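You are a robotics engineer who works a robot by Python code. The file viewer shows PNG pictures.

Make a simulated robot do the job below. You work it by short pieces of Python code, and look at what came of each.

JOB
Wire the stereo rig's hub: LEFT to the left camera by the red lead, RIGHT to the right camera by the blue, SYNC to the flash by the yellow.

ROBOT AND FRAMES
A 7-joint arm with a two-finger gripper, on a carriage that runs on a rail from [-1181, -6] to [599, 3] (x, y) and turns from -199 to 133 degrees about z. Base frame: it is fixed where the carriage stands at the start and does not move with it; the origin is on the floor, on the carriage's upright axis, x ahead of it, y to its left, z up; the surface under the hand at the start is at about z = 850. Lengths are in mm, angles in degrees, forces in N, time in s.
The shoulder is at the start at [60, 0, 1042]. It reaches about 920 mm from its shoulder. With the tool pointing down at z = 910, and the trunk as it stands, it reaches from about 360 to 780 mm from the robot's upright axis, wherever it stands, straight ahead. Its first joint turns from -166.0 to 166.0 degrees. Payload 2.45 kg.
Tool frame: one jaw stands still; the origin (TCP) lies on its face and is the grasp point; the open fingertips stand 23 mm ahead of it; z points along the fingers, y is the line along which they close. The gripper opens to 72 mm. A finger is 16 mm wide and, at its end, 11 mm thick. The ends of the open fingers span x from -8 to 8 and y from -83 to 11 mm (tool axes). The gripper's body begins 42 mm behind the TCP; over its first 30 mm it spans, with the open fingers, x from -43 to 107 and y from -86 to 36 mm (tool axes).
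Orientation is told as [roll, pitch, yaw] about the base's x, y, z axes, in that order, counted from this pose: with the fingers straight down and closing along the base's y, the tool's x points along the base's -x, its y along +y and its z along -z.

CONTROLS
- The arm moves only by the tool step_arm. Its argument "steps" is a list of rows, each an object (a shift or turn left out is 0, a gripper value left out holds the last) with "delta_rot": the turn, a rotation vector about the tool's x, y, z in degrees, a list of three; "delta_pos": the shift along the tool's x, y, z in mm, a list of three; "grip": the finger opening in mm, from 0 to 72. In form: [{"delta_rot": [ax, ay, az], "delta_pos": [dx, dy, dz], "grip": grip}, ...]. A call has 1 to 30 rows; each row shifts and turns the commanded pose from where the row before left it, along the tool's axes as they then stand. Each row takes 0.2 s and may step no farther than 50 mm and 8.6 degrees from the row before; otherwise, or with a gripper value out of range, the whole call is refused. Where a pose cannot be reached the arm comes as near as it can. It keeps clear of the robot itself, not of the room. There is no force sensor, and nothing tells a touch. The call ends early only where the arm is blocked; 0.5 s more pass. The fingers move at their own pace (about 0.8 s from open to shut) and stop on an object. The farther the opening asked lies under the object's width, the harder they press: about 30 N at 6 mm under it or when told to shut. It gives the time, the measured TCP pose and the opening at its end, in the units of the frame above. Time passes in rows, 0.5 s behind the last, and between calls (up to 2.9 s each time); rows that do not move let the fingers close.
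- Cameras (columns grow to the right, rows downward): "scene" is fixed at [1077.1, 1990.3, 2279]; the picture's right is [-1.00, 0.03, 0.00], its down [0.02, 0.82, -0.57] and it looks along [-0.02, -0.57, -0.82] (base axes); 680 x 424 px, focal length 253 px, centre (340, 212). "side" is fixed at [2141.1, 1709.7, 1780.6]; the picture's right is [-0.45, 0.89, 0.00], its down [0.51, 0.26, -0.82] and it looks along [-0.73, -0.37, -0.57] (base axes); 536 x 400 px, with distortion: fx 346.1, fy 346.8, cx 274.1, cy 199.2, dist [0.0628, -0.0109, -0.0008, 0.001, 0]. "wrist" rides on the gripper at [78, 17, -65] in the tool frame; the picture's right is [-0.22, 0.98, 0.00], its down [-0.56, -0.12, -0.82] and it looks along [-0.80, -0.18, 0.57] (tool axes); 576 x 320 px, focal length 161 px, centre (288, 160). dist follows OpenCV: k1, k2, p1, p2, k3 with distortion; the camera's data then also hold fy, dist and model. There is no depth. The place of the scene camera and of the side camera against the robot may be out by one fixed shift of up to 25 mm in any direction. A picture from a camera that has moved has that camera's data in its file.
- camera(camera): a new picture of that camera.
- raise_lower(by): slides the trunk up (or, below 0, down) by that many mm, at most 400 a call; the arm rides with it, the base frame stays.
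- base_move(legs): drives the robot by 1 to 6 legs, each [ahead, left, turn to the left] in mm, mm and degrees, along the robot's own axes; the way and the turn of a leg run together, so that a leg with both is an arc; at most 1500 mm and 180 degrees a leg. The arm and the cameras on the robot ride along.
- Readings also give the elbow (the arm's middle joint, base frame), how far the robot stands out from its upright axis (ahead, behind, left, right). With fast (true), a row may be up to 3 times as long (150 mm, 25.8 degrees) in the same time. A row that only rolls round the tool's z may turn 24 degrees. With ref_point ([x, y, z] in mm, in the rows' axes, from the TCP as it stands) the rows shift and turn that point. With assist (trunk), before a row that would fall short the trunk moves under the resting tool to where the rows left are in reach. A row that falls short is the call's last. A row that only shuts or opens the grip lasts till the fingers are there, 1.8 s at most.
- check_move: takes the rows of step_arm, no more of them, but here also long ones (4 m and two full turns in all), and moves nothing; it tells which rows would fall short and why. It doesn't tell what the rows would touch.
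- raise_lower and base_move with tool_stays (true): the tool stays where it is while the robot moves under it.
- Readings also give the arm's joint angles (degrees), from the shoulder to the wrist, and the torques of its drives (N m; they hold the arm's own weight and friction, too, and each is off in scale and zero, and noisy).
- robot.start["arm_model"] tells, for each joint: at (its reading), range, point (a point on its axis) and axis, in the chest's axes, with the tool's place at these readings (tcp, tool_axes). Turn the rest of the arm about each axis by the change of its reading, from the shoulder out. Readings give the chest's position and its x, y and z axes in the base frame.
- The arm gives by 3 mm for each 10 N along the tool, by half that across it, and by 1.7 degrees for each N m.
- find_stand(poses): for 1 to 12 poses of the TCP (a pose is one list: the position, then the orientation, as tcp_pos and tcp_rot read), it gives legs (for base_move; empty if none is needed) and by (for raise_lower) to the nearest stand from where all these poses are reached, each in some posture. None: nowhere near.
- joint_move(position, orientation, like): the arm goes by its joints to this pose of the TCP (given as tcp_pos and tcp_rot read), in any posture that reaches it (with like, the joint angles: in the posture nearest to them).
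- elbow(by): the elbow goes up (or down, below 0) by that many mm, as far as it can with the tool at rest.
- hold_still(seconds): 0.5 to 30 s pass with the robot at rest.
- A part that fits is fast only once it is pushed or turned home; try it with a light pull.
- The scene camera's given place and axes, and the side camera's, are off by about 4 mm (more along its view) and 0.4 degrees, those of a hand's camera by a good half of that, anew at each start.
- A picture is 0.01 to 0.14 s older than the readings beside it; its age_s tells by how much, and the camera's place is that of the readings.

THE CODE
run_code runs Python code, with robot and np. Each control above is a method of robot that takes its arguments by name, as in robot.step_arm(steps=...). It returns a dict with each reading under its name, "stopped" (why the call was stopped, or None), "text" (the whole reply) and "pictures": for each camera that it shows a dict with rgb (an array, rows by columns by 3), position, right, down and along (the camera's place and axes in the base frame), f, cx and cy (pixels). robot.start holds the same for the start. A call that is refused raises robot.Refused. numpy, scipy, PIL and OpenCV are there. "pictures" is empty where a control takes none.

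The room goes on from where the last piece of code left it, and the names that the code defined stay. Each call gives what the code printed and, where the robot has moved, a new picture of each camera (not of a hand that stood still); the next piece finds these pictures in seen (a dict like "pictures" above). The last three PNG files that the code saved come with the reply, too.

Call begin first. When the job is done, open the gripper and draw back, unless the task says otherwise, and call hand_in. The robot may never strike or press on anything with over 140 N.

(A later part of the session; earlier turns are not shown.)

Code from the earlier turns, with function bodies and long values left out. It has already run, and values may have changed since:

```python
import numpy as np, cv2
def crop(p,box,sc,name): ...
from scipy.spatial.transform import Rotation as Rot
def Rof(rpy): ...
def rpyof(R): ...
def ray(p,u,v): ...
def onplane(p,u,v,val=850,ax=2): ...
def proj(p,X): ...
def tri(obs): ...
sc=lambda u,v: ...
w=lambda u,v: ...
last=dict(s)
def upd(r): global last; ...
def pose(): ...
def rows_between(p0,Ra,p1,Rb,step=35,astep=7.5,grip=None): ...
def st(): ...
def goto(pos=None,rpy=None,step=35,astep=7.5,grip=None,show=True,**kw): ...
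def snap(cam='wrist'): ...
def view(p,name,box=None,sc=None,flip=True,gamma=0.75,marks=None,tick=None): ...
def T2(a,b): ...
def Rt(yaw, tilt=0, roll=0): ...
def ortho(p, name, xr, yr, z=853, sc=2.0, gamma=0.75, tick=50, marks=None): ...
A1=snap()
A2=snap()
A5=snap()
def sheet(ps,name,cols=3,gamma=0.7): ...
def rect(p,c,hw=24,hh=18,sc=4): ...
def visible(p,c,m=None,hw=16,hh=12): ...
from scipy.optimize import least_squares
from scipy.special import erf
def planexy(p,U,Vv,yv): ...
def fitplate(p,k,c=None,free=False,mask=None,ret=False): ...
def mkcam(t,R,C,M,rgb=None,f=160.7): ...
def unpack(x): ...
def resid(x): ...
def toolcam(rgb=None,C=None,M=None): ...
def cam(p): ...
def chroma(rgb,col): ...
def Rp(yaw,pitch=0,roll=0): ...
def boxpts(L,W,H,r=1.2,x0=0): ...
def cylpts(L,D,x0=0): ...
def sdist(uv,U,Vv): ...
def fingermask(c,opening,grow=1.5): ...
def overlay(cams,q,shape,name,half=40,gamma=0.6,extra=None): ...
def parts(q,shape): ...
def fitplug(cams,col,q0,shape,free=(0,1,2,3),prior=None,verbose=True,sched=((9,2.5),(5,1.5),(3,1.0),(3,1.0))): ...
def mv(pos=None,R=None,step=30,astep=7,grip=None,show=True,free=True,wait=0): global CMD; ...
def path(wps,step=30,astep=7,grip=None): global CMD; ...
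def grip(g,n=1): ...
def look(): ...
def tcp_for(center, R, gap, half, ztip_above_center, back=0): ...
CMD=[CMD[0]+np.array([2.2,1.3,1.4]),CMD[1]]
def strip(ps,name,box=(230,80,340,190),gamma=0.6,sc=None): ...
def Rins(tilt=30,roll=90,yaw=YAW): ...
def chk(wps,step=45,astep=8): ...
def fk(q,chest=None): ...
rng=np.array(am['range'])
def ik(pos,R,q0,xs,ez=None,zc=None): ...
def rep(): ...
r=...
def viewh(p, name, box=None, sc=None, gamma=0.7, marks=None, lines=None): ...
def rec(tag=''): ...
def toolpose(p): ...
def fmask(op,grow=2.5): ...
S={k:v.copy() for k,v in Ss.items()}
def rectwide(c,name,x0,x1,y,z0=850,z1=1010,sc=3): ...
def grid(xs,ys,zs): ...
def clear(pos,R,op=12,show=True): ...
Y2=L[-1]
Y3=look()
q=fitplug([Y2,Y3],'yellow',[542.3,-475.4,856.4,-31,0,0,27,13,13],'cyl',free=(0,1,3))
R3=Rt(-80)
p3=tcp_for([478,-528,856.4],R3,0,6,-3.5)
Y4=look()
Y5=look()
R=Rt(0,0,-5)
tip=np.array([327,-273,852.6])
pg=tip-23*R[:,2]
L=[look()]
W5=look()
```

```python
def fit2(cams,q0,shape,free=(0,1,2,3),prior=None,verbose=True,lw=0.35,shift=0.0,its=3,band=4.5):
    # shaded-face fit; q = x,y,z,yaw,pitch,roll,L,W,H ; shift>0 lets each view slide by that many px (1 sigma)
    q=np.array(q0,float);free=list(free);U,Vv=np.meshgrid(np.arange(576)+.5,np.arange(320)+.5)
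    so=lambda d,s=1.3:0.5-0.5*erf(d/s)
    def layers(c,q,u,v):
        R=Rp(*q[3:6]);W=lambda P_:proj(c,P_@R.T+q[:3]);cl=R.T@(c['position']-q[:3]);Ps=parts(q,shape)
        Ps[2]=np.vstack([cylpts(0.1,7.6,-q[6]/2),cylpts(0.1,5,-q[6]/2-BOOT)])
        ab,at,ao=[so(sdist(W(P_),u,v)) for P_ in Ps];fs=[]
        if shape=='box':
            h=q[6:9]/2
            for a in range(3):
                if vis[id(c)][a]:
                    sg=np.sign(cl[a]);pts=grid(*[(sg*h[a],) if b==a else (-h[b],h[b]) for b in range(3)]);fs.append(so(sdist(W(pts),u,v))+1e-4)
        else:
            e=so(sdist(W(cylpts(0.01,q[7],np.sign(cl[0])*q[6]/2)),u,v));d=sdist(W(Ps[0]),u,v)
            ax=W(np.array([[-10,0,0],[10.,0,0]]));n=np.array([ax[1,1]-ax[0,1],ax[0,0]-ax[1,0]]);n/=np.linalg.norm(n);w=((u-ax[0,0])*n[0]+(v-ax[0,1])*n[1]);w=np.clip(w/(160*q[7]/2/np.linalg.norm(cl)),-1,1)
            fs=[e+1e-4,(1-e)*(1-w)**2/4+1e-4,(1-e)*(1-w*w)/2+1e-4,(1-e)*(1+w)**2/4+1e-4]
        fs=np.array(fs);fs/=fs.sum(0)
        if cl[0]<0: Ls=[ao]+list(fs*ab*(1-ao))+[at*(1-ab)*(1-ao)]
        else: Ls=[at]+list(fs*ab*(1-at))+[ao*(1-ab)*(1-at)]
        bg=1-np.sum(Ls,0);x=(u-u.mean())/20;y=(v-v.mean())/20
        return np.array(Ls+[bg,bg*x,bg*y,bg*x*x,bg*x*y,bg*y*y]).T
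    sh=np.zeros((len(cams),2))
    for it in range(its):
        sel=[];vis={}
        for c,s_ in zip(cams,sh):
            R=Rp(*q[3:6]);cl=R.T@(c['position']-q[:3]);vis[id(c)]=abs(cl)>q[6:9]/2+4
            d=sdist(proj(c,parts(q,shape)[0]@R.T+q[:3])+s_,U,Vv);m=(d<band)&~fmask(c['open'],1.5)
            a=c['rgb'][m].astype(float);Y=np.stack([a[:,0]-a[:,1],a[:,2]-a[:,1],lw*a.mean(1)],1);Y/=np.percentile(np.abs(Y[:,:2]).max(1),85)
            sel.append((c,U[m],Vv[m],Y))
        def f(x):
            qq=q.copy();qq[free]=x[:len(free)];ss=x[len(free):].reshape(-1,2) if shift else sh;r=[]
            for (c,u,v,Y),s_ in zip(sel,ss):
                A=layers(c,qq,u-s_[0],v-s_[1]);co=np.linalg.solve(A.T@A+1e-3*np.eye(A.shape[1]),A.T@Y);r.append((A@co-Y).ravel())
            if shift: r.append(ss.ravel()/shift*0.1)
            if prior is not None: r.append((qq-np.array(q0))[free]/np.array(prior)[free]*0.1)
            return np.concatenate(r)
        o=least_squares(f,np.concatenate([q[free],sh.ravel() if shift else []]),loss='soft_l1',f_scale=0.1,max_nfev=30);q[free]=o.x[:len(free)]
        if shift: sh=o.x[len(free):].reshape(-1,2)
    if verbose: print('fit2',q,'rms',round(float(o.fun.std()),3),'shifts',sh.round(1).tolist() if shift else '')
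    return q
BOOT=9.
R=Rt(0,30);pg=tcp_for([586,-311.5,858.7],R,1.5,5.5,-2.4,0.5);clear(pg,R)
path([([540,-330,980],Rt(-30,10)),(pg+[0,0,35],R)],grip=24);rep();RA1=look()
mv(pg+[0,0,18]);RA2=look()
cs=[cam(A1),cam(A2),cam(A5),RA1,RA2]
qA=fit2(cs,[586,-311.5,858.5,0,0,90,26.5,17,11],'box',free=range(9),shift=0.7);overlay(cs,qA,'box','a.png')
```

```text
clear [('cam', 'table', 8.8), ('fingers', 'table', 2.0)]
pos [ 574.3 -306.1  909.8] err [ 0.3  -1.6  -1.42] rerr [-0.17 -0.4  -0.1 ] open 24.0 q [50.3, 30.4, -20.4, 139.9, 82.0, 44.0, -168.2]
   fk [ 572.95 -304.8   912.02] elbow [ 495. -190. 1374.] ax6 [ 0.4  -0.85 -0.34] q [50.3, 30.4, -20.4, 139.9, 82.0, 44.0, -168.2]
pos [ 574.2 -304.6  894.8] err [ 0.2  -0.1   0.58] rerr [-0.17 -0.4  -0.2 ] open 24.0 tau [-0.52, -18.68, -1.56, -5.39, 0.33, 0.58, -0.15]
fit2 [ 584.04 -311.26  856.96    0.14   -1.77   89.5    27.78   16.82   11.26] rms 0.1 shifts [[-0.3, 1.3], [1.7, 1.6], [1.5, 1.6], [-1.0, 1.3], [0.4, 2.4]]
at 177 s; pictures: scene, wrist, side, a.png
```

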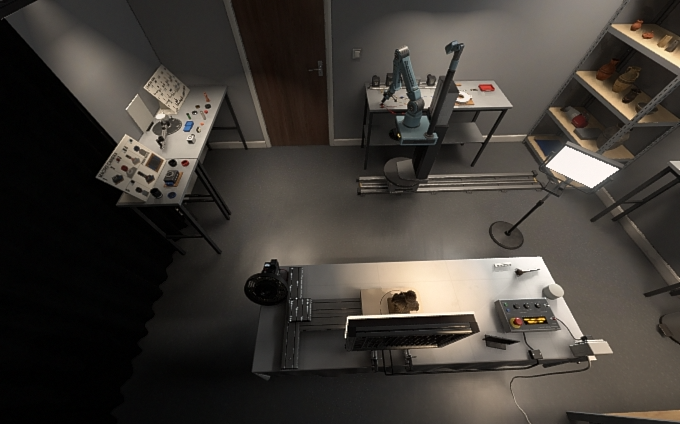

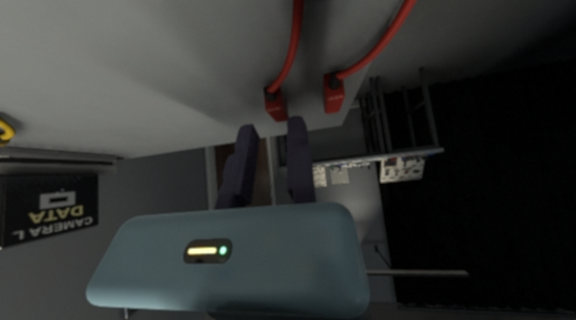

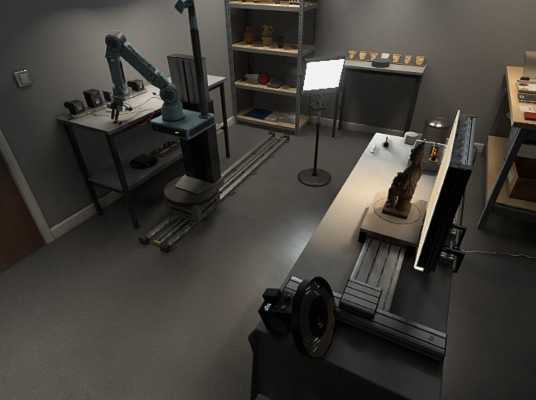

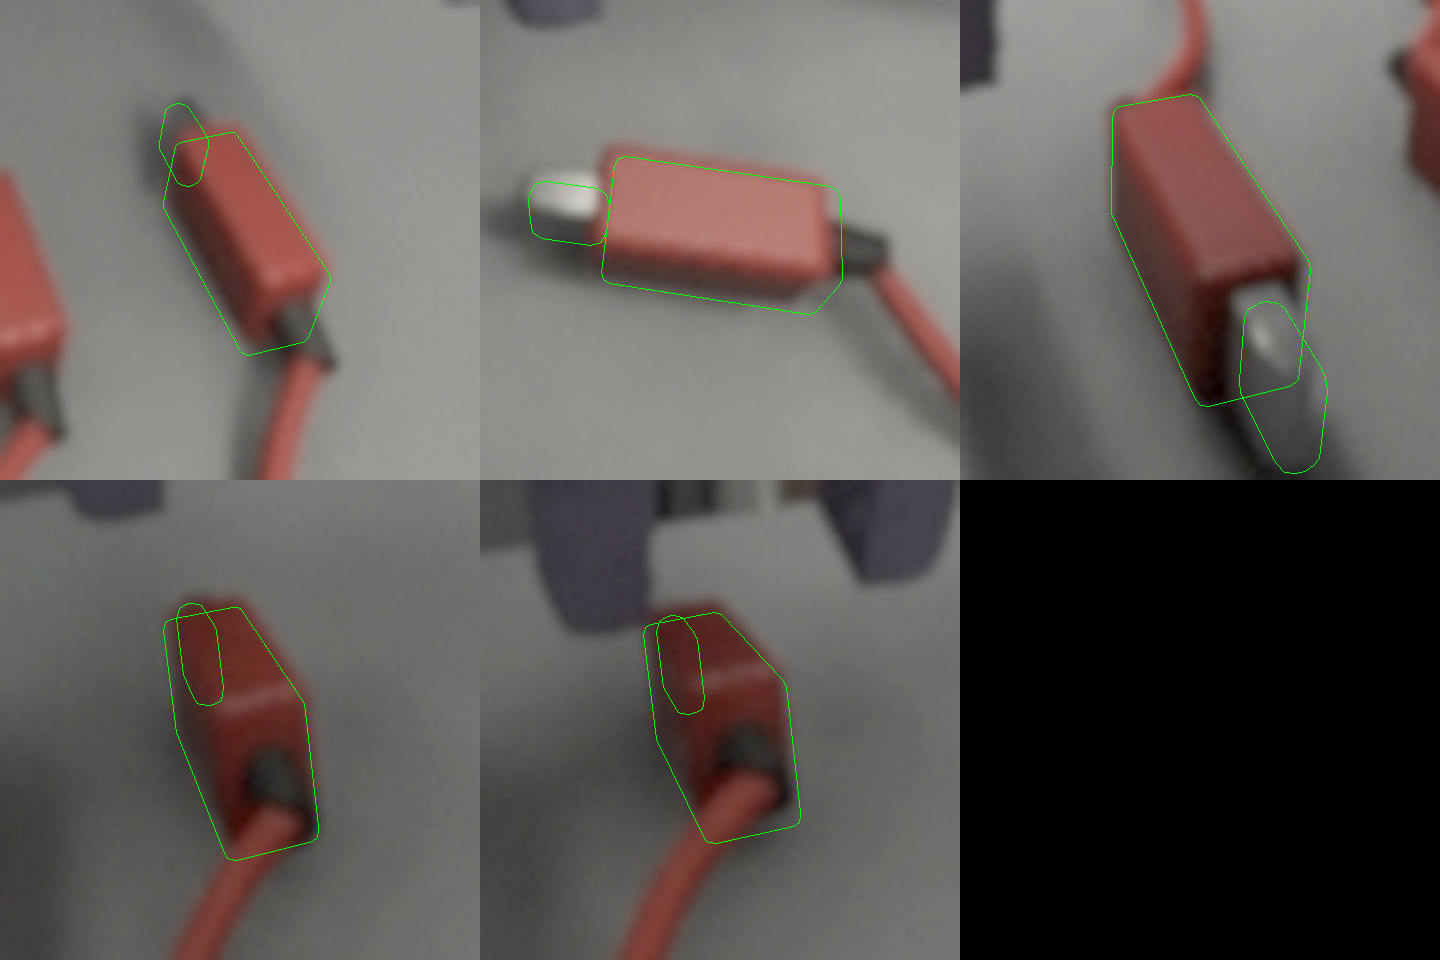

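```python
for W_ in(16,17):
    qA=fit2(cs,[585.5,-311.5,850.3+W_/2,0,0,90,26.5,W_,11],'box',free=(0,1,3,6),shift=0.3)
qA=fit2(cs,qA,'box',free=(0,1,2,3,4,6,7,8),shift=0.2)
overlay(cs,qA,'box','a.png');rep()
chk([(pg,R),(pg+[0,0,60],R)])
```

```text
fit2 [ 585.14 -311.87  858.3    -0.05    0.     90.     27.9    16.     11.  ] rms 0.099 shifts [[0.0, -0.4], [0.5, 0.2], [1.2, 1.4], [-0.7, -0.9], [0.6, 0.2]]
fit2 [ 585.4  -311.87  858.8     0.08    0.     90.     27.73   17.     11.  ] rms 0.1 shifts [[0.1, -1.2], [0.4, -0.3], [1.4, 0.4], [-0.9, -2.0], [0.5, -0.8]]
fit2 [ 584.55 -311.71  857.63   -0.     -1.37   90.     27.83   16.9    11.27] rms 0.1 shifts [[0.1, 0.2], [1.2, 0.5], [1.1, 1.3], [-0.6, -0.1], [0.8, 1.1]]
   fk [ 573.03 -304.07  895.91] elbow [ 504. -203. 1362.] ax6 [ 0.34 -0.86 -0.38] q [50.7, 33.2, -19.9, 140.1, 85.9, 44.9, -172.9]
would fall short: row 1 (row 1: joint 7 at its end (1 is at the shoulder); short by 15.0 mm and 0.0 degrees; another posture of the arm reaches the last pose; with assist the robot looks for a place from which the rows are in reach)
at 177 s; pictures: scene, wrist, side, a.png
```

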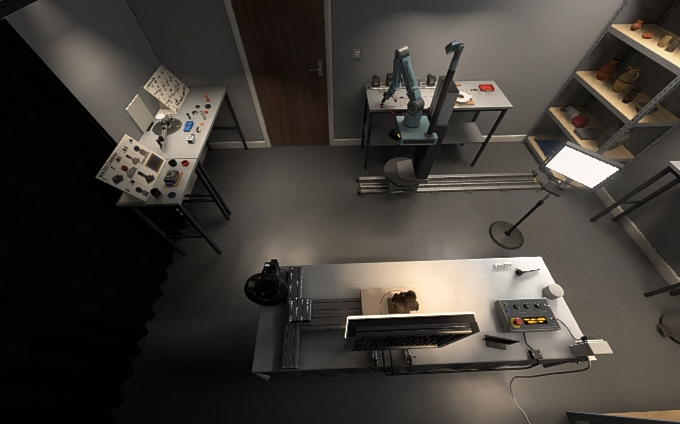

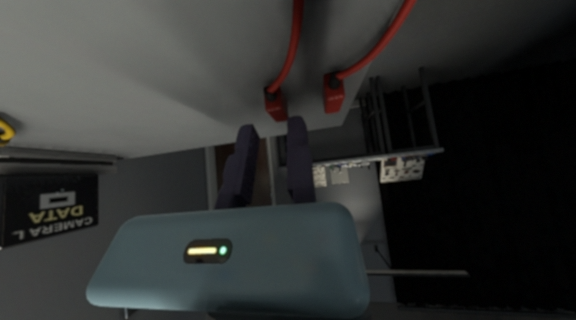

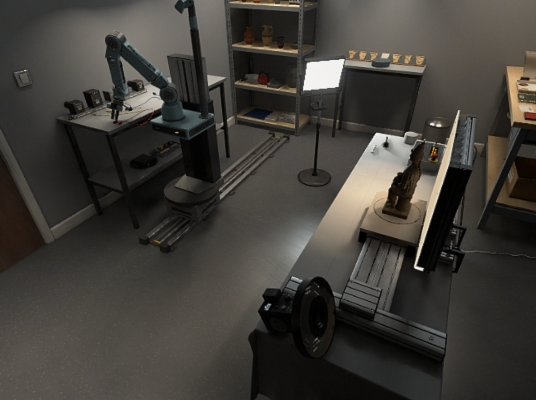

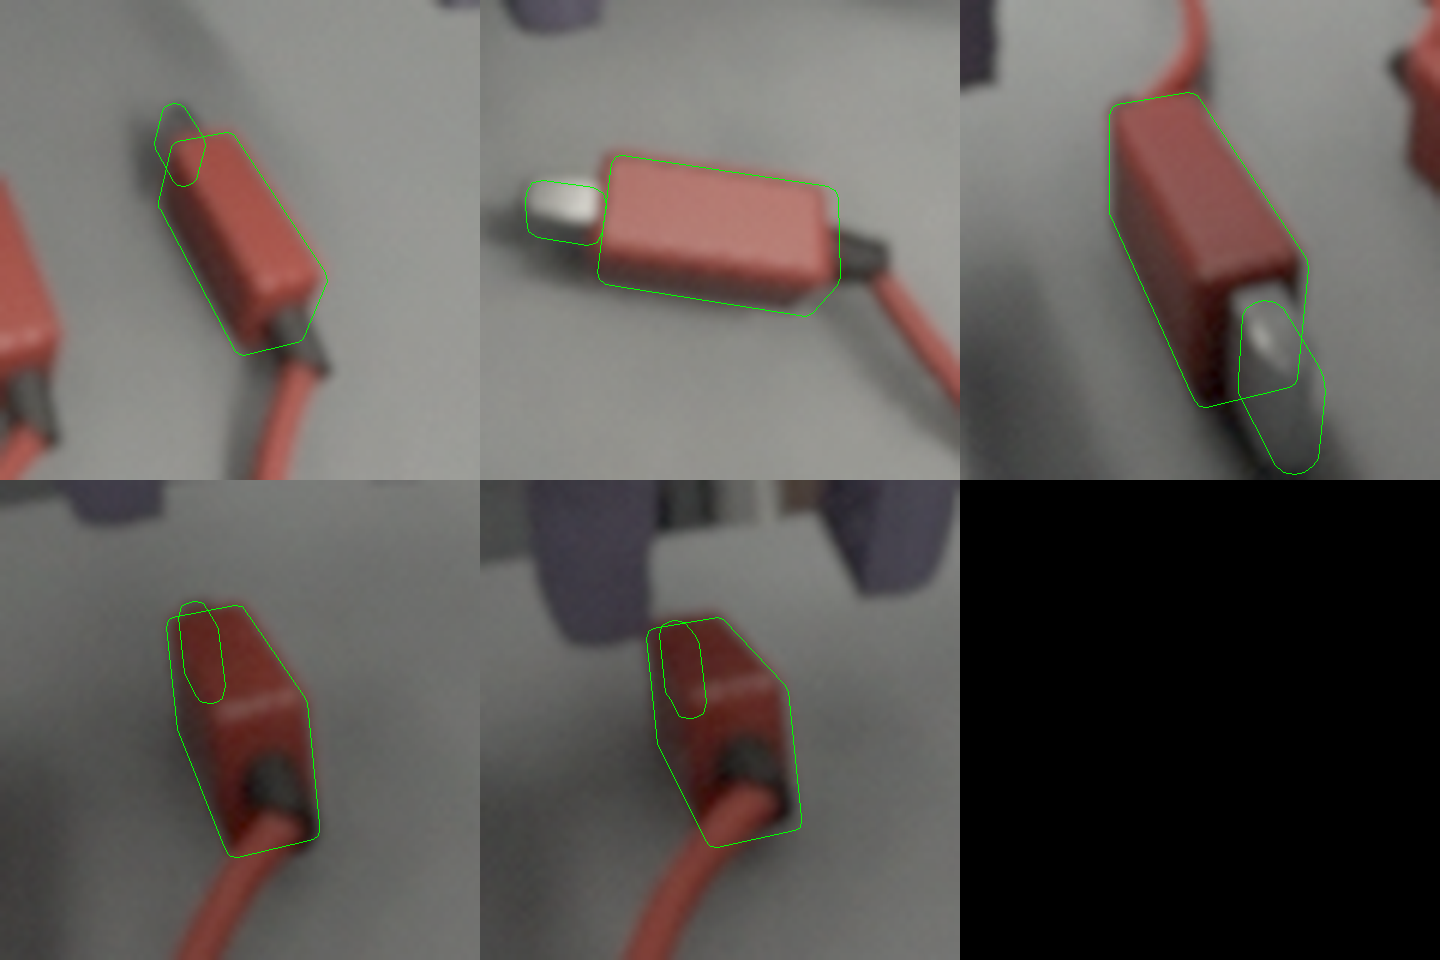

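```python
for xs in(296,200,150,100):
    for ez in (1300,1340):
        q,e,a,c=ik(pg,R,last['joint angles'],xs,ez=ez);print(xs,q.round(),e.round(),round(c,2))
    q,e,a,c=ik(S['LEFT']+[17,25,-5],Rins(),[40,80,-60,106,110,-40,-90],xs);print('  LEFT',q.round(),e.round(),round(c,2))
mv(pg+[0,0,50],R)
r=upd(robot.base_move(legs=[[-150,0,0]],tool_stays=True));print(r['text']);rep()
print(pose()[0]-CMD[0])
```

```text
Traceback (most recent call last):
  File "code44", line 3, in <module>
    q,e,a,c=ik(pg,R,last['joint angles'],xs,ez=ez);print(xs,q.round(),e.round(),round(c,2))
            ~~^^^^^^^^^^^^^^^^^^^^^^^^^^^^^^^^^^^^
  File "code32", line 10, in ik
    o=least_squares(f,q0,bounds=(rng[:,0],rng[:,1]));t,Rr,pts,axs=fk(o.x,ch)
ValueError: Initial guess is outside of provided bounds
at 177 s; pictures: none, as the robot has not moved
```

```python
_ik=ik
def ik(pos,R,q0,xs,ez=None,zc=None): return _ik(pos,R,np.clip(q0,rng[:,0]+1,rng[:,1]-1),xs,ez,zc)
for xs in(296,200,150,100):
    for ez in (1300,1340):
        q,e,a,c=ik(pg,R,last['joint angles'],xs,ez=ez);print(xs,q.round(),e.round(),round(c,2))
    q,e,a,c=ik(S['LEFT']+[17,25,-5],Rins(),[40,80,-60,106,110,-40,-90],xs);print('  LEFT',q.round(),e.round(),round(c,2))
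mv(pg+[0,0,50],R)
r=upd(robot.base_move(legs=[[-150,0,0]],tool_stays=True));print(r['text']);rep()
print(pose()[0]-CMD[0])
```

```text
296 [  67.   35.   -1.  139.   90.   33. -172.] [ 460. -239. 1355.] 47.47
296 [  67.   34.   -1.  139.   90.   32. -172.] [ 459. -239. 1355.] 33.41
  LEFT [ 40.  86. -64. 106. 110. -31. -90.] [ 644. -288. 1052.] 0.0
200 [  19.   47.  -44.  131.   86.   63. -162.] [ 548. -128. 1300.] 0.0
200 [  43.   38.  -13.  131.   94.   38. -162.] [ 457. -196. 1340.] 0.0
  LEFT [ 44.  70. -39. 101. 118. -64. -90.] [ 524. -290. 1151.] 0.0
150 [  17.   47.  -40.  125.   88.   57. -153.] [ 503. -117. 1300.] 0.0
150 [  48.   39.    0.  125.   96.   26. -154.] [ 399. -211. 1335.] 0.14
  LEFT [ 46.  67. -29.  97. 122. -77. -90.] [ 464. -292. 1169.] 0.0
100 [  18.   46.  -33.  118.   87.   49. -143.] [ 452. -119. 1300.] 0.0
100 [  43.   41.    0.  118.   90.   23. -142.] [ 374. -202. 1324.] 1.35
  LEFT [ 48.  66. -21.  91. 127. -88. -90.] [ 410. -294. 1172.] 0.0
pos [ 573.2 -304.8  927.4] err [-0.8  -0.3   1.18] rerr [-0.26  0.2  -0.15] open 24.0 tau [0.01, -18.07, -1.06, -6.22, 0.28, 0.6, -0.11]
time_s: 181.8
tcp_pos: [573.4, -304.8, 927.3]
tcp_rot: [-0.3, -29.8, 0.0]
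opening: 24.0
joint angles: [33.9, 33.1, -17.1, 124.3, 79.0, 35.2, -137.4]
joint torques: [0.5, -21.68, -1.18, -7.61, 0.4, 0.37, -0.15]
elbow: [410.6, -150.9, 1361.0]
trunk travel left (down, up): [-525.0, 65.0]
robot x, y, heading: [144.6, 3.0, -0.4]
stands out: [665.0, 1538.0, 219.0, 382.0]
chest position: [145.5, 1.9, 1042.2]
chest axes: [[1.0, -0.0048, -0.0002], [0.0048, 1.0, 0.0], [0.0002, 0.0, 1.0]]
   fk [ 573.79 -304.4   927.11] elbow [ 408. -149. 1362.] ax6 [ 0.76 -0.64 -0.14] q [33.9, 33.1, -17.1, 124.3, 79.0, 35.2, -137.4]
[-0.44 -0.24  0.85]
at 182 s; pictures: scene, wrist, side
```

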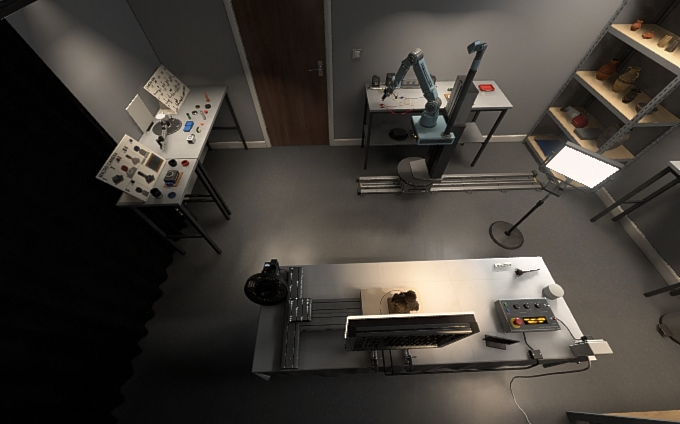

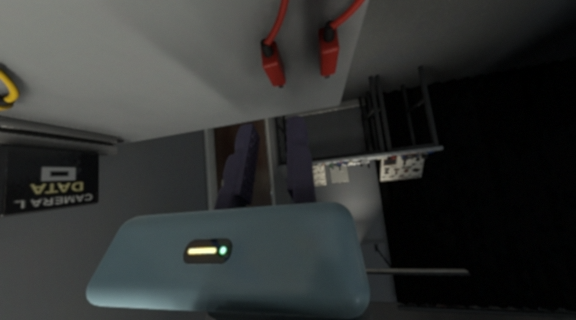

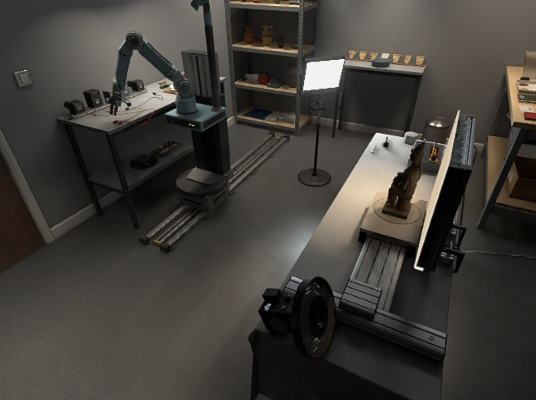

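```python
def look():
    p=rec();c=cam(p);c['fk']=p['fk'];c['tau']=p['tau'];c['q']=p['q'];return c
PL,PWd,PT=27.,16.3,11.
pc=np.array([585.4,-311.7,858.4])
R=Rt(0,30);pg=tcp_for(pc,R,1.2,5.5,-2.2,0.5)
mv(pg+[0,0,25],R);G=[look()];mv(pg+[0,0,10],step=8);G.append(look());mv(pg,step=5);G.append(look())
grip(0,2);G.append(look())
for c in G: print(c['t'],c['fk'][0])
mv(CMD[0]+[0,0,20],step=7);G.append(look())
strip(G[1:],'a.png',(240,90,320,170))
def inhand(c,q):  # plug pose (world q) -> tool frame
    return c['Rt'].T@(q[:3]-c['t']),c['Rt'].T@Rp(*q[3:6])
print(inhand(G[3],np.array([*pc,0,0,90])))
```

```text
pos [ 575.1 -307.1  902.9] err [ 1.7  -2.1   1.78] rerr [-0.17  0.2  -0.1 ] open 24.0 tau [-0.33, -22.29, -1.07, -7.26, 0.25, 0.33, -0.08]
pos [ 574.1 -306.   887.6] err [ 0.7  -1.    1.48] rerr [-0.14  0.16 -0.08] open 24.0 tau [0.17, -22.98, -1.26, -6.67, 0.36, 0.45, -0.13]
pos [ 575.1 -304.9  876.9] err [1.7  0.1  0.78] rerr [-0.11  0.03 -0.06] open 24.0 tau [-0.16, -22.75, -1.91, -6.21, 0.34, 0.49, -0.21]
opening 10.9 [575.1, -305.0, 876.8]
[ 574.32 -306.46  902.05] [ 574.03 -305.73  902.71]
[ 574.27 -305.67  886.67] [ 574.05 -304.15  887.77]
[ 574.24 -304.06  876.51] [ 573.41 -303.54  876.23]
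[ 574.24 -304.16  876.41] [ 573.39 -303.53  876.16]
pos [ 573.5 -304.4  895.9] err [-0.24  0.58 -0.37] rerr [-0.18  0.02 -0.1 ] open 10.9 tau [-0.45, -22.06, -1.7, -7.56, 0.24, 0.42, -0.06]
(array([-0.69, -7.46, 21.21]), array([[-0.87, -0.5 ,  0.  ],
       [ 0.  , -0.  , -1.  ],
       [ 0.5 , -0.87,  0.  ]]))
at 187 s; pictures: scene, wrist, side, a.png
```

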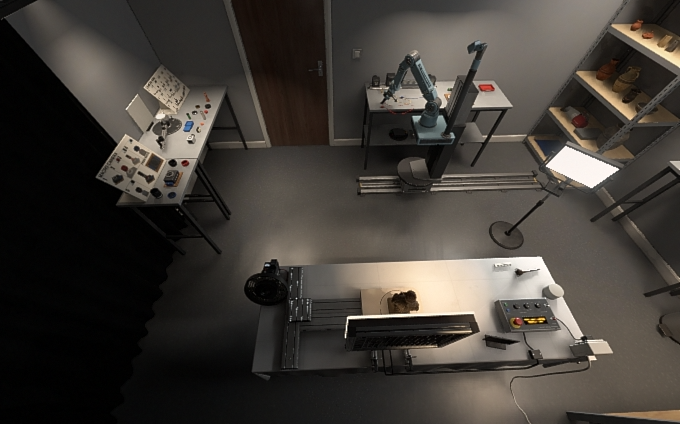

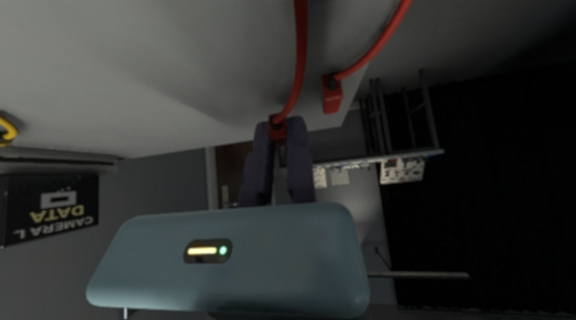

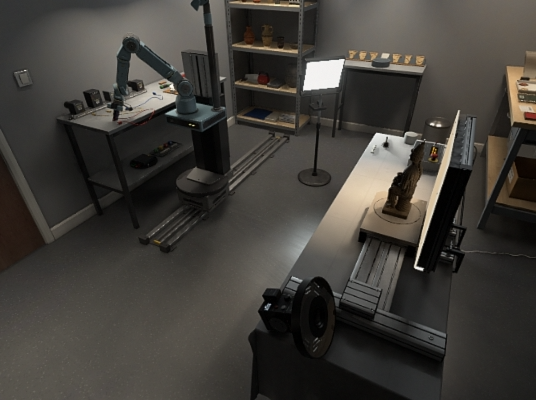

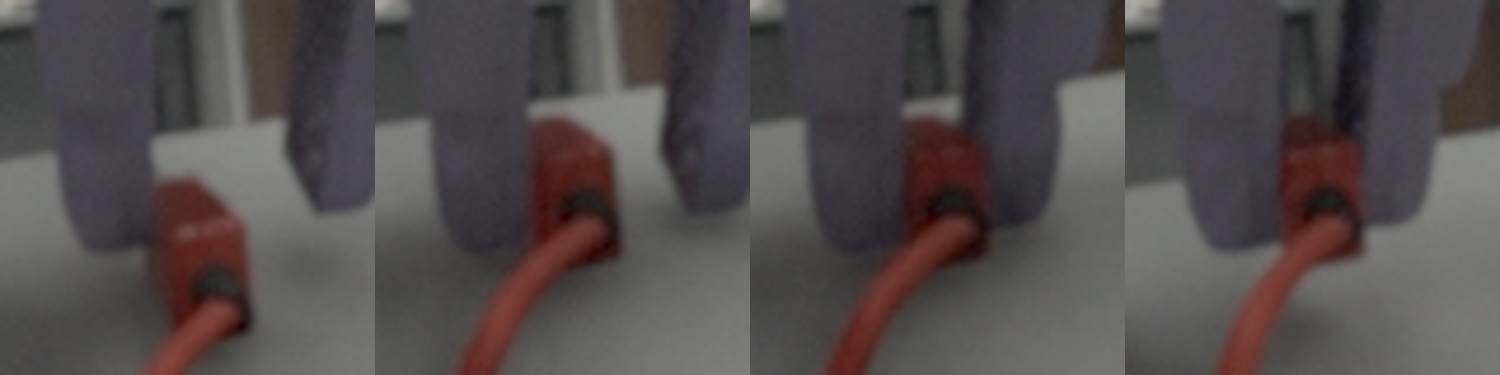

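```python
HA=np.array([-0.7,-5.45,21.1])
for q0 in([46,67,-29,97,0,77,0],[46,67,-29,97,-60,77,60]):
    q,e,a,c=ik(S['LEFT']+[17,25,-5],Rins(),q0,145.5);print('  LEFT',q.round(),e.round(),a,round(c,2))
path([([555,-335,950],Rt(-15,25)),([490,-420,990],Rt(-45,25)),([400,-470,1010],Rt(-70,25)),([310,-490,1010],Rt(-90,30))],step=22,astep=6);rep()
view(snap('side'),'a.png',(55,30,205,140),flip=False);view(snap('scene'),'b.png',(360,40,460,125),flip=False);view(snap(),'c.png');
```

```text
LEFT [ 39.  71. -40.  97. -90.  67.  48.] [ 495. -268. 1143.] [-0.76  0.29 -0.58] 154.74
  LEFT [ 39.  71. -40.  97. -90.  67.  48.] [ 495. -268. 1143.] [-0.76  0.29 -0.58] 154.74
pos [ 309.6 -490.  1010.6] err [-0.4  0.   0.6] rerr [ 0.1  -0.09  0.25] open 10.9 q [32.0, 33.7, -57.4, 121.1, 66.7, 26.1, -59.8]
   fk [ 309.95 -488.59 1010.12] elbow [ 394. -155. 1368.] ax6 [ 0.44 -0.9  -0.06] q [32.0, 33.7, -57.4, 121.1, 66.7, 26.1, -59.8]
a.png box [55, 30, 205, 140] sc 9.091 size (1363, 1000)
b.png box [360, 40, 460, 125] sc 11.765 size (1176, 1000)
c.png box [0, 0, 576, 320] sc 2.431 size (1400, 777)
at 191 s; pictures: scene, wrist, side, a.png, b.png, c.png
```

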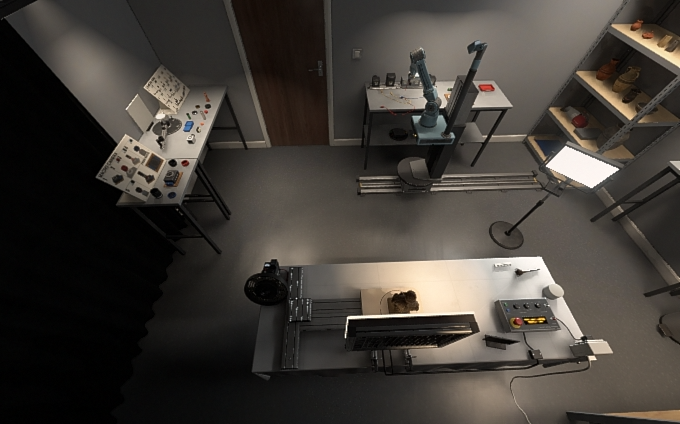

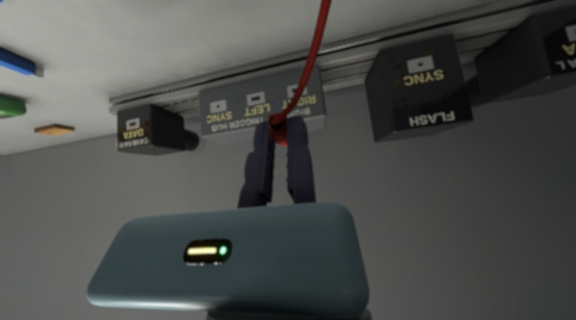

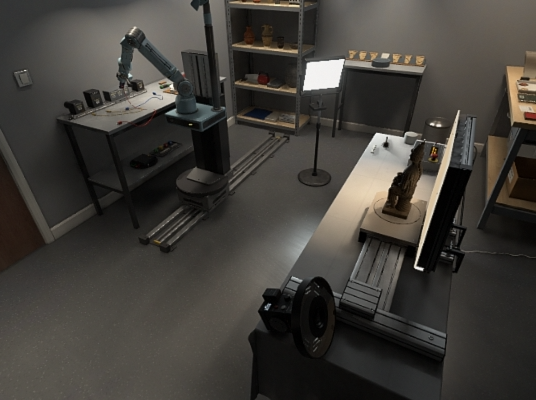

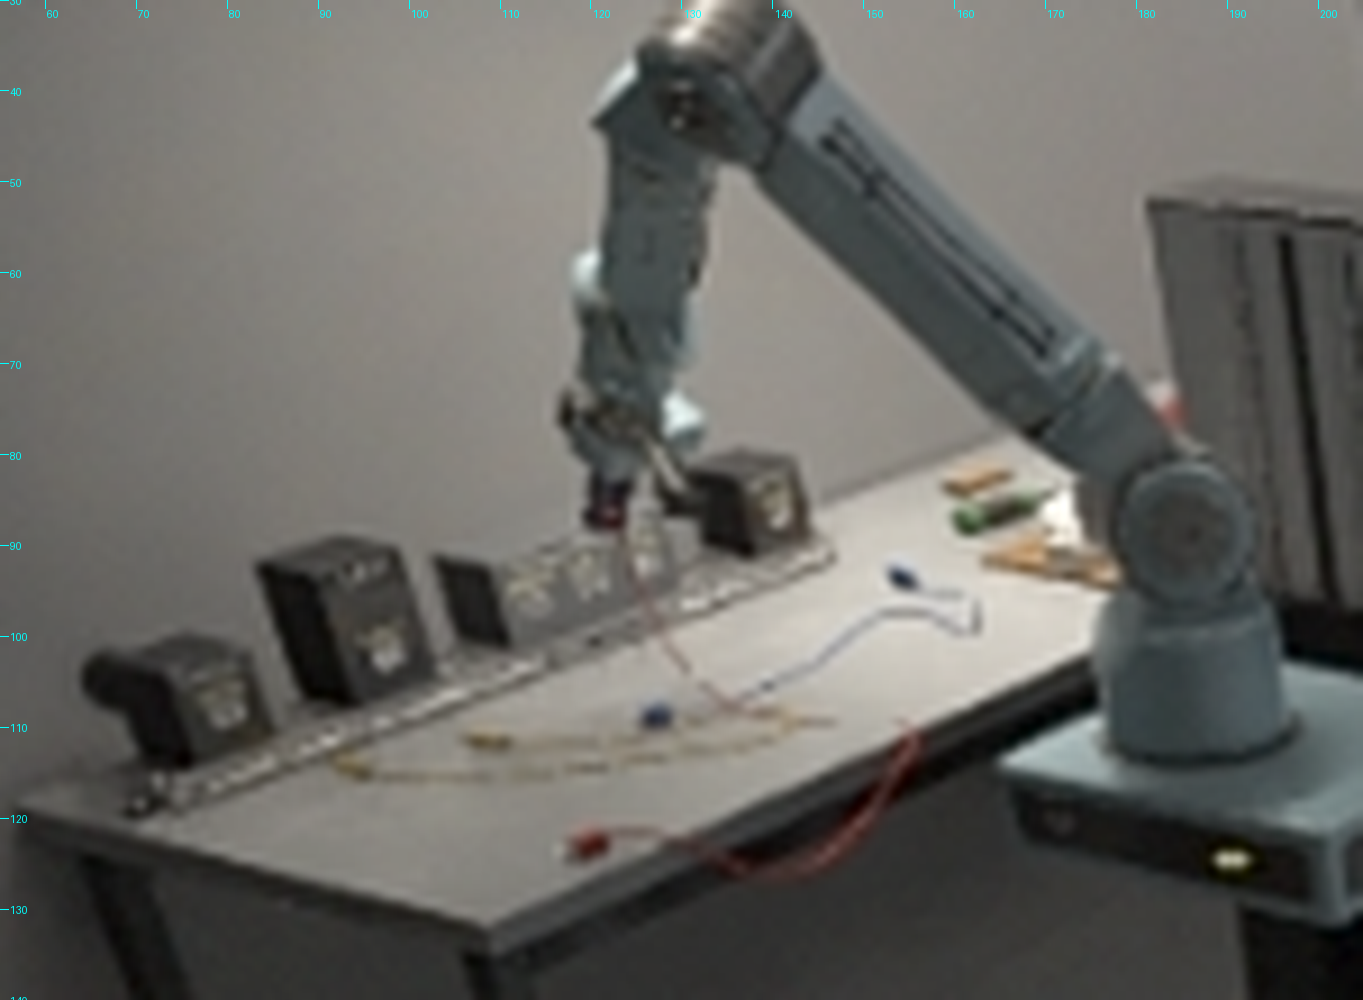

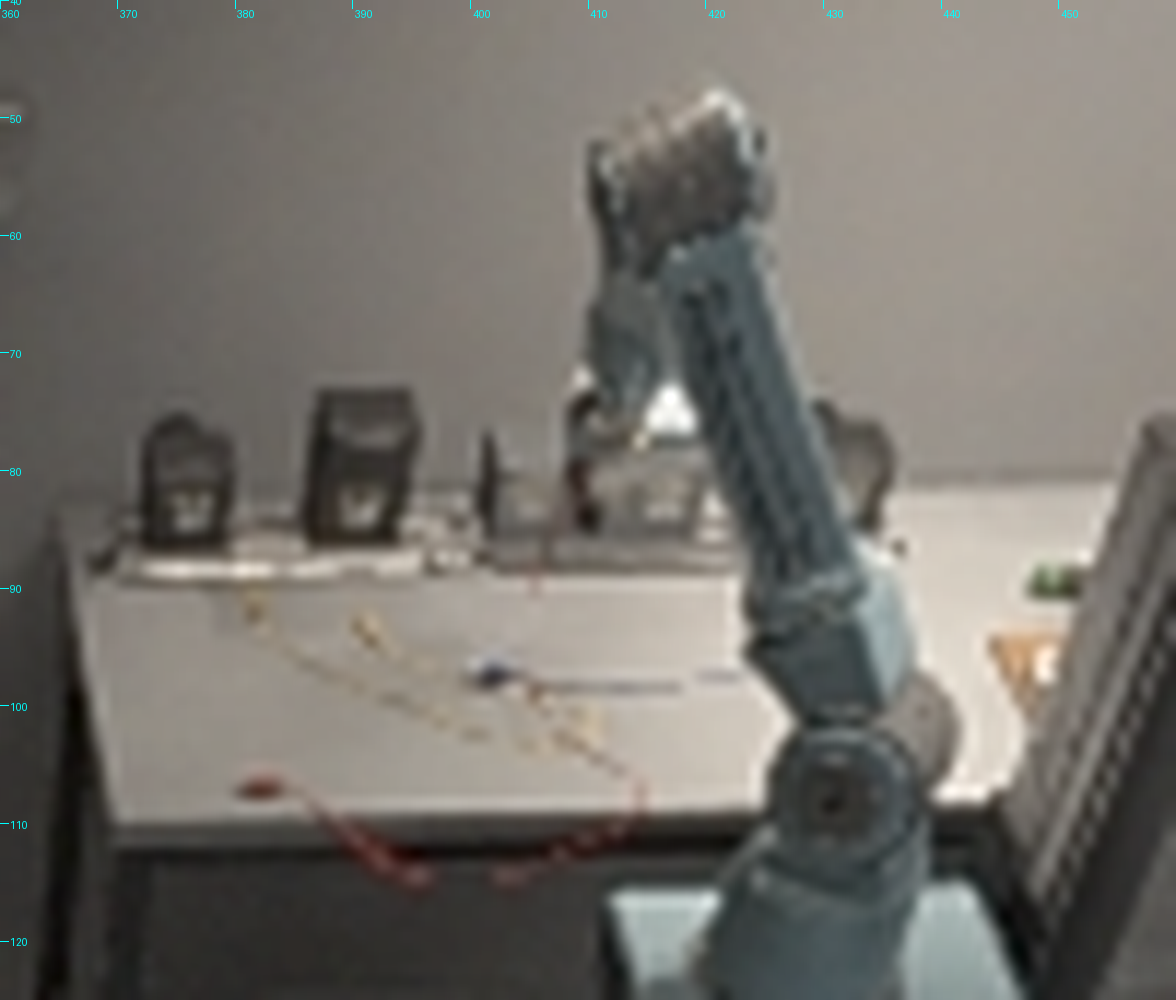

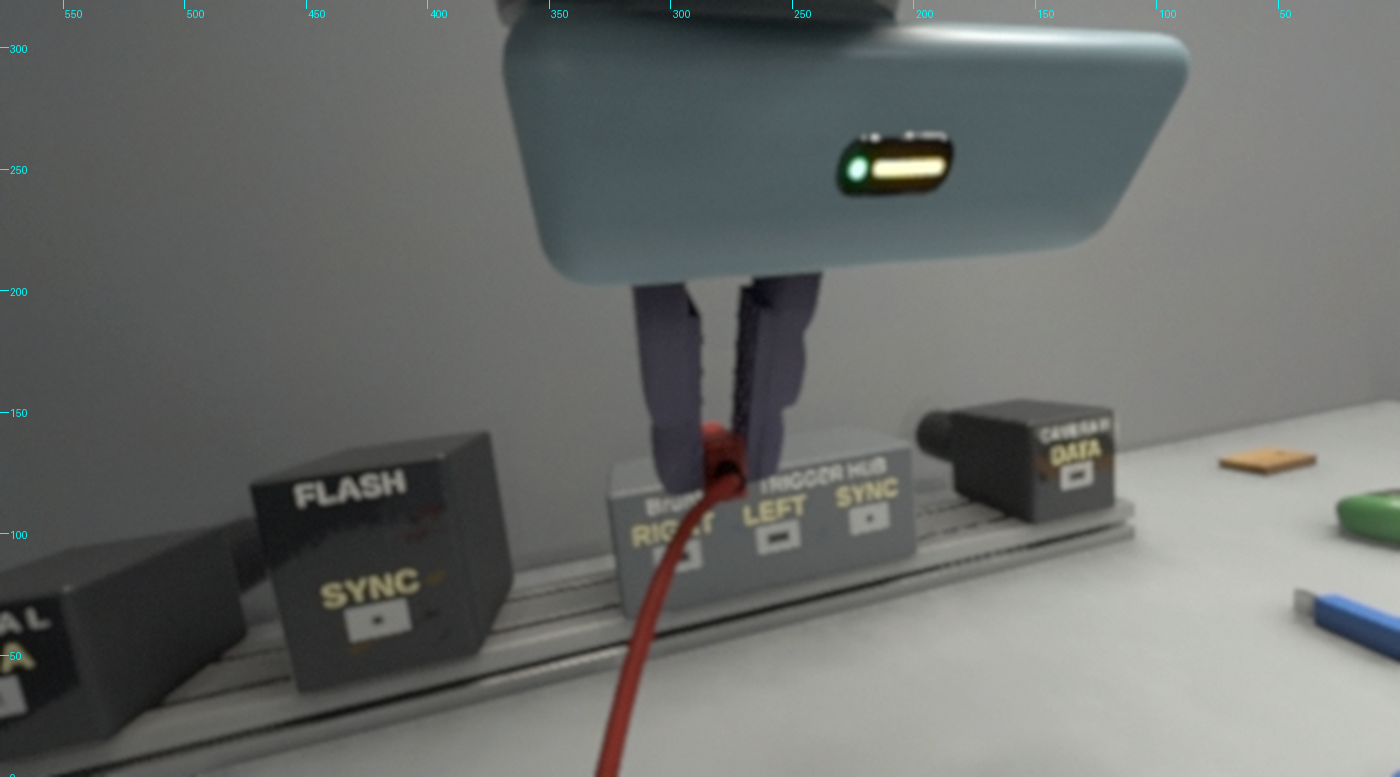

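```python
for rl,pos in((30,[295,-495,1005]),(60,[280,-500,1000]),(90,[270,-505,995])):
    mv(pos,Rins(30,rl),astep=5);rep()
    if last['elbow'][2]<1100 and rl<90: break
view(snap('side'),'a.png',(55,30,205,140),flip=False);viewh(snap(),'c.png');
```

```text
pos [ 296.1 -494.9 1006. ] err [1.1 0.1 1. ] rerr [ 0.    0.2  -0.03] open 10.9 tau [-0.15, -21.61, -9.07, -7.25, -0.08, -0.44, -0.06]
   fk [ 297.33 -493.59 1005.11] elbow [ 518. -136. 1265.] ax6 [ 0.49 -0.75 -0.44] q [17.3, 55.4, -76.6, 117.6, 45.6, 27.0, -42.3]
pos [ 279.2 -499.3  999.3] err [-0.8  0.7 -0.7] rerr [-0.    0.18  0.05] open 10.9 tau [0.45, -23.91, -10.96, -2.96, -0.15, -0.51, -0.08]
   fk [ 279.13 -500.15 1000.07] elbow [ 584. -132. 1110.] ax6 [ 0.2  -0.7  -0.69] q [13.5, 80.0, -87.5, 115.1, 34.9, 29.7, -36.9]
pos [ 270.3 -504.3  995.1] err [0.3 0.7 0.1] rerr [-0.05  0.09  0.06] open 10.9 tau [0.34, -23.42, -11.04, 2.23, -0.36, -0.35, -0.13]
   fk [ 269.51 -504.31  995.38] elbow [ 580. -129.  945.] ax6 [-0.21 -0.64 -0.74] q [13.3, 104.2, -95.2, 113.2, 24.4, 30.5, -31.0]
a.png box [55, 30, 205, 140] sc 9.091 size (1363, 1000)
at 196 s; pictures: scene, wrist, side, a.png, c.png
```

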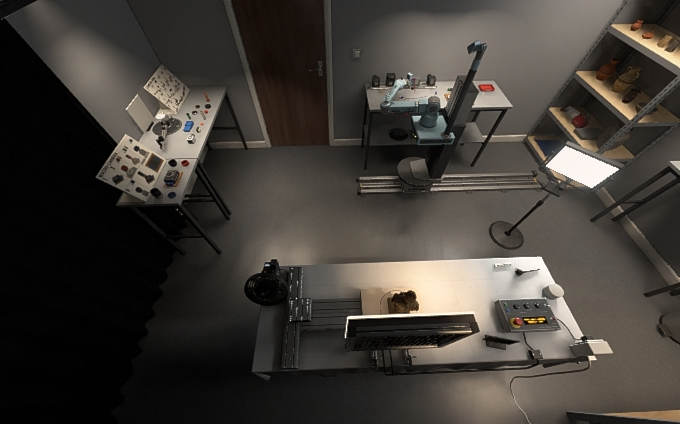

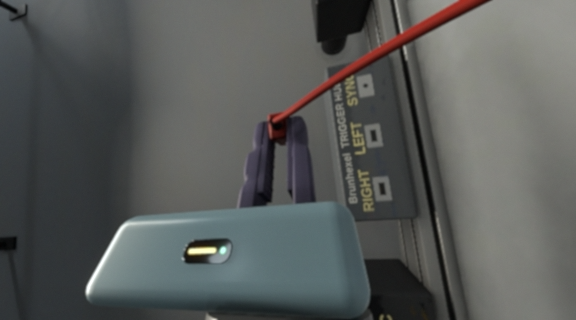

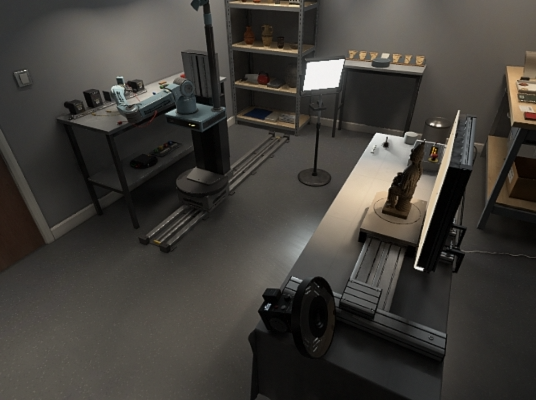

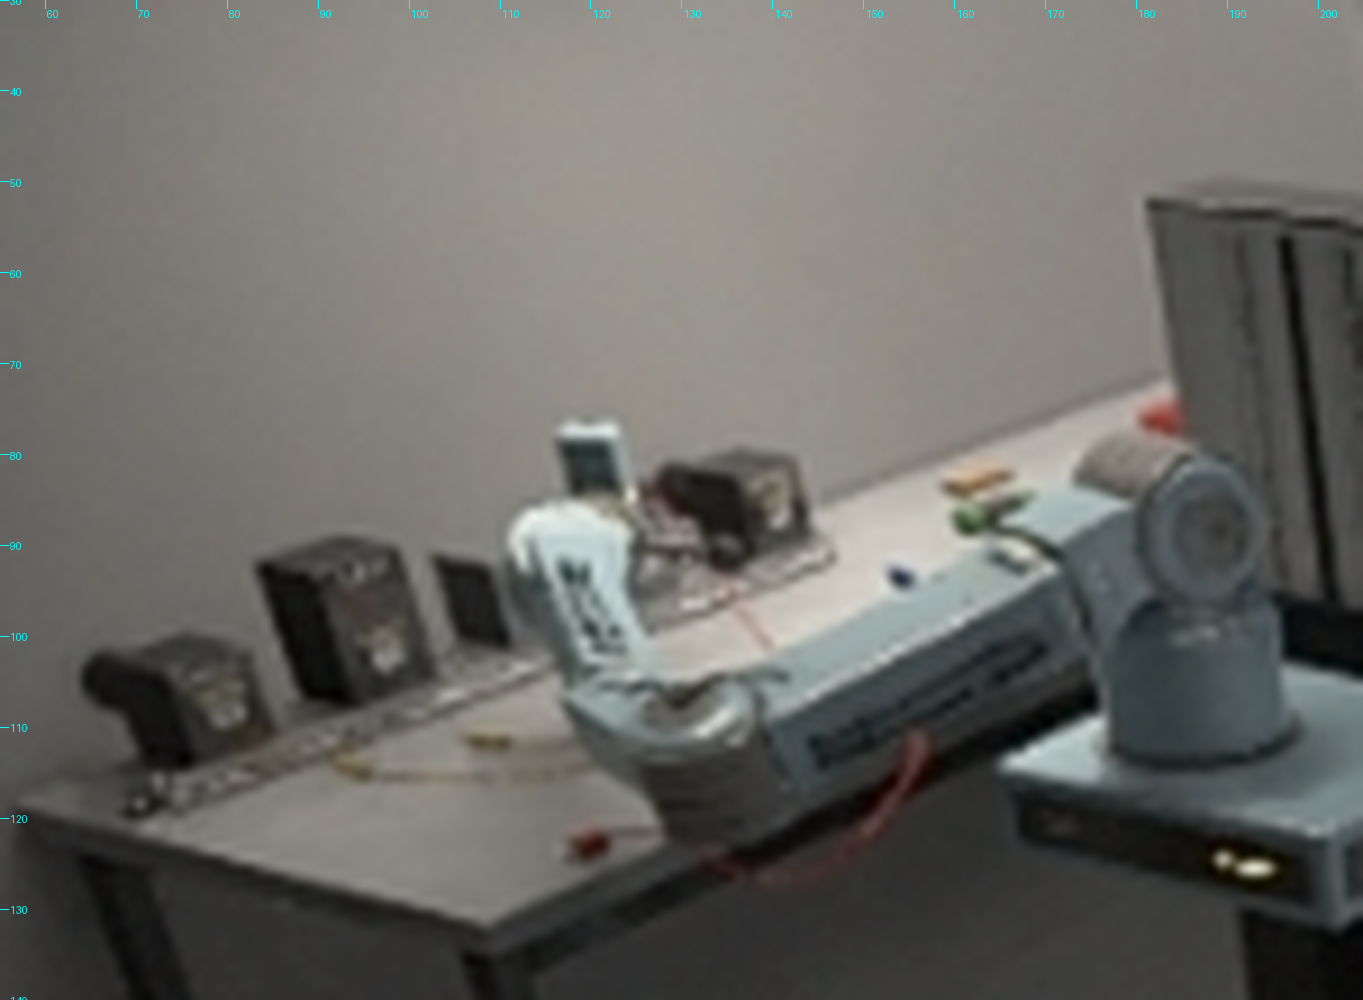

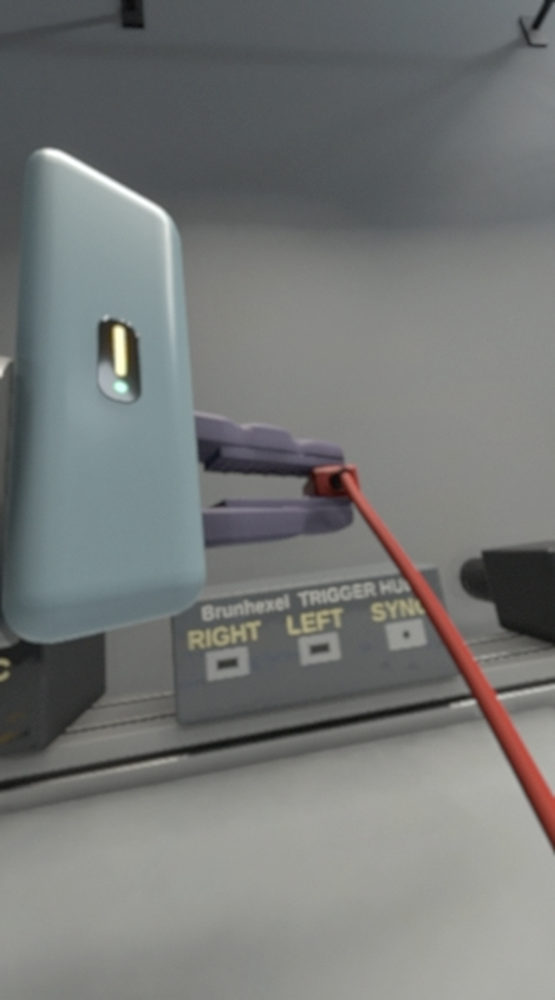

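```python
def selfmotion(pos,R,q0,n=14,dq=10,sign=1):
    ch=(np.array(last['chest position']),np.array(last['chest axes']).T)
    def g(q):
        t,Rr,pts,axs=fk(q,ch);return np.concatenate([t-pos,np.degrees(Rot.from_matrix(Rr@R.T).as_rotvec())*5])
    q=np.array(q0,float);prev=None
    for i in range(n):
        q=least_squares(lambda x:np.concatenate([g(x),(x-q)*0.01]),q).x
        t,Rr,pts,axs=fk(q,ch);print(q.round(),'elbow',pts[3].round(),'ax6',axs[5])
        J=np.array([(g(q+np.eye(7)[j]*0.01)-g(q))/0.01 for j in range(7)]).T;nv=np.linalg.svd(J)[2][-1]
        if prev is None:
            if (fk(q+nv,ch)[2][3][2]-pts[3][2])*sign<0: nv=-nv
        elif nv@prev<0: nv=-nv
        prev=nv;q=q+nv*dq
selfmotion(S['LEFT']+[17,25,-5],Rins(),last['joint angles'],n=14,dq=22)
```

```text
[ 22. 114. -95.  96.  24.  40. -23.] elbow [ 536. -176.  881.] ax6 [-0.26 -0.55 -0.8 ]
[ 22. 108. -88.  96.   9.  36. -10.] elbow [ 549. -180.  916.] ax6 [-0.36 -0.38 -0.85]
[ 22. 102. -82.  96.  -6.  35.   3.] elbow [ 556. -186.  949.] ax6 [-0.46 -0.21 -0.86]
[ 23.  97. -77.  96. -22.  35.  16.] elbow [ 559. -194.  982.] ax6 [-0.55 -0.05 -0.83]
[ 25.  92. -70.  96. -38.  38.  28.] elbow [ 557. -204. 1016.] ax6 [-0.63  0.09 -0.77]
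[ 27.  86. -63.  96. -55.  44.  37.] elbow [ 549. -218. 1053.] ax6 [-0.69  0.2  -0.69]
[ 31.  80. -55.  96. -70.  52.  43.] elbow [ 533. -236. 1092.] ax6 [-0.73  0.26 -0.63]
[ 36.  74. -44.  96. -84.  62.  46.] elbow [ 508. -258. 1129.] ax6 [-0.75  0.29 -0.6 ]
[ 43.  69. -33.  96. -96.  73.  46.] elbow [ 475. -281. 1159.] ax6 [-0.75  0.29 -0.6 ]
[  50.   65.  -22.   96. -108.   85.   44.] elbow [ 437. -304. 1180.] ax6 [-0.74  0.27 -0.62]
[  58.   63.  -10.   96. -119.   96.   40.] elbow [ 397. -326. 1191.] ax6 [-0.71  0.23 -0.66]
[  66.   62.    1.   96. -130.  108.   34.] elbow [ 358. -345. 1195.] ax6 [-0.68  0.17 -0.72]
[  73.   63.   12.   96. -142.  119.   27.] elbow [ 320. -361. 1190.] ax6 [-0.63  0.09 -0.77]
[  80.   65.   21.   96. -154.  130.   18.] elbow [ 287. -373. 1181.] ax6 [-0.57 -0.02 -0.82]
at 196 s; pictures: none, as the robot has not moved
```

```python
mv([270,-495,1015]);r=upd(robot.elbow(by=60));rep()
for i in range(3):
    r=upd(robot.base_move(legs=[[70,0,0]],tool_stays=True));rep();print(last['tcp_pos'],last['robot x, y, heading'])
    if r['stopped'] or last['elbow'][2]<950: break
```

```text
pos [ 269.6 -495.  1013.6] err [-0.4  0.  -1.4] rerr [ 0.01 -0.02  0.05] open 10.9 tau [0.22, -22.66, -11.44, 0.98, -0.38, -0.17, -0.04]
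   fk [ 268.6  -494.64 1014.07] elbow [ 593. -123. 1016.] ax6 [-0.38 -0.34 -0.86] q [12.0, 93.8, -88.3, 115.3, -2.3, 25.4, -6.5]
   fk [ 270.37 -495.05 1013.89] elbow [ 649. -164. 1016.] ax6 [-0.41 -0.29 -0.86] q [18.2, 93.7, -87.8, 121.1, 1.2, 11.6, -2.8]
[270.0, -495.5, 1014.0] [216.8, 0.6, -0.3]
   fk [ 269.78 -495.41 1015.4 ] elbow [ 692. -213. 1018.] ax6 [-0.44 -0.24 -0.87] q [26.2, 93.7, -87.5, 124.6, 4.6, -1.8, 0.8]
[269.8, -496.0, 1015.4] [285.7, 3.2, -0.3]
   fk [ 269.3  -496.72 1014.12] elbow [ 722. -267. 1016.] ax6 [-0.46 -0.2  -0.86] q [35.5, 93.8, -87.4, 126.0, 7.8, -14.2, 3.9]
[269.8, -496.1, 1015.2] [356.3, 5.4, -0.4]
at 204 s; pictures: scene, wrist, side
```

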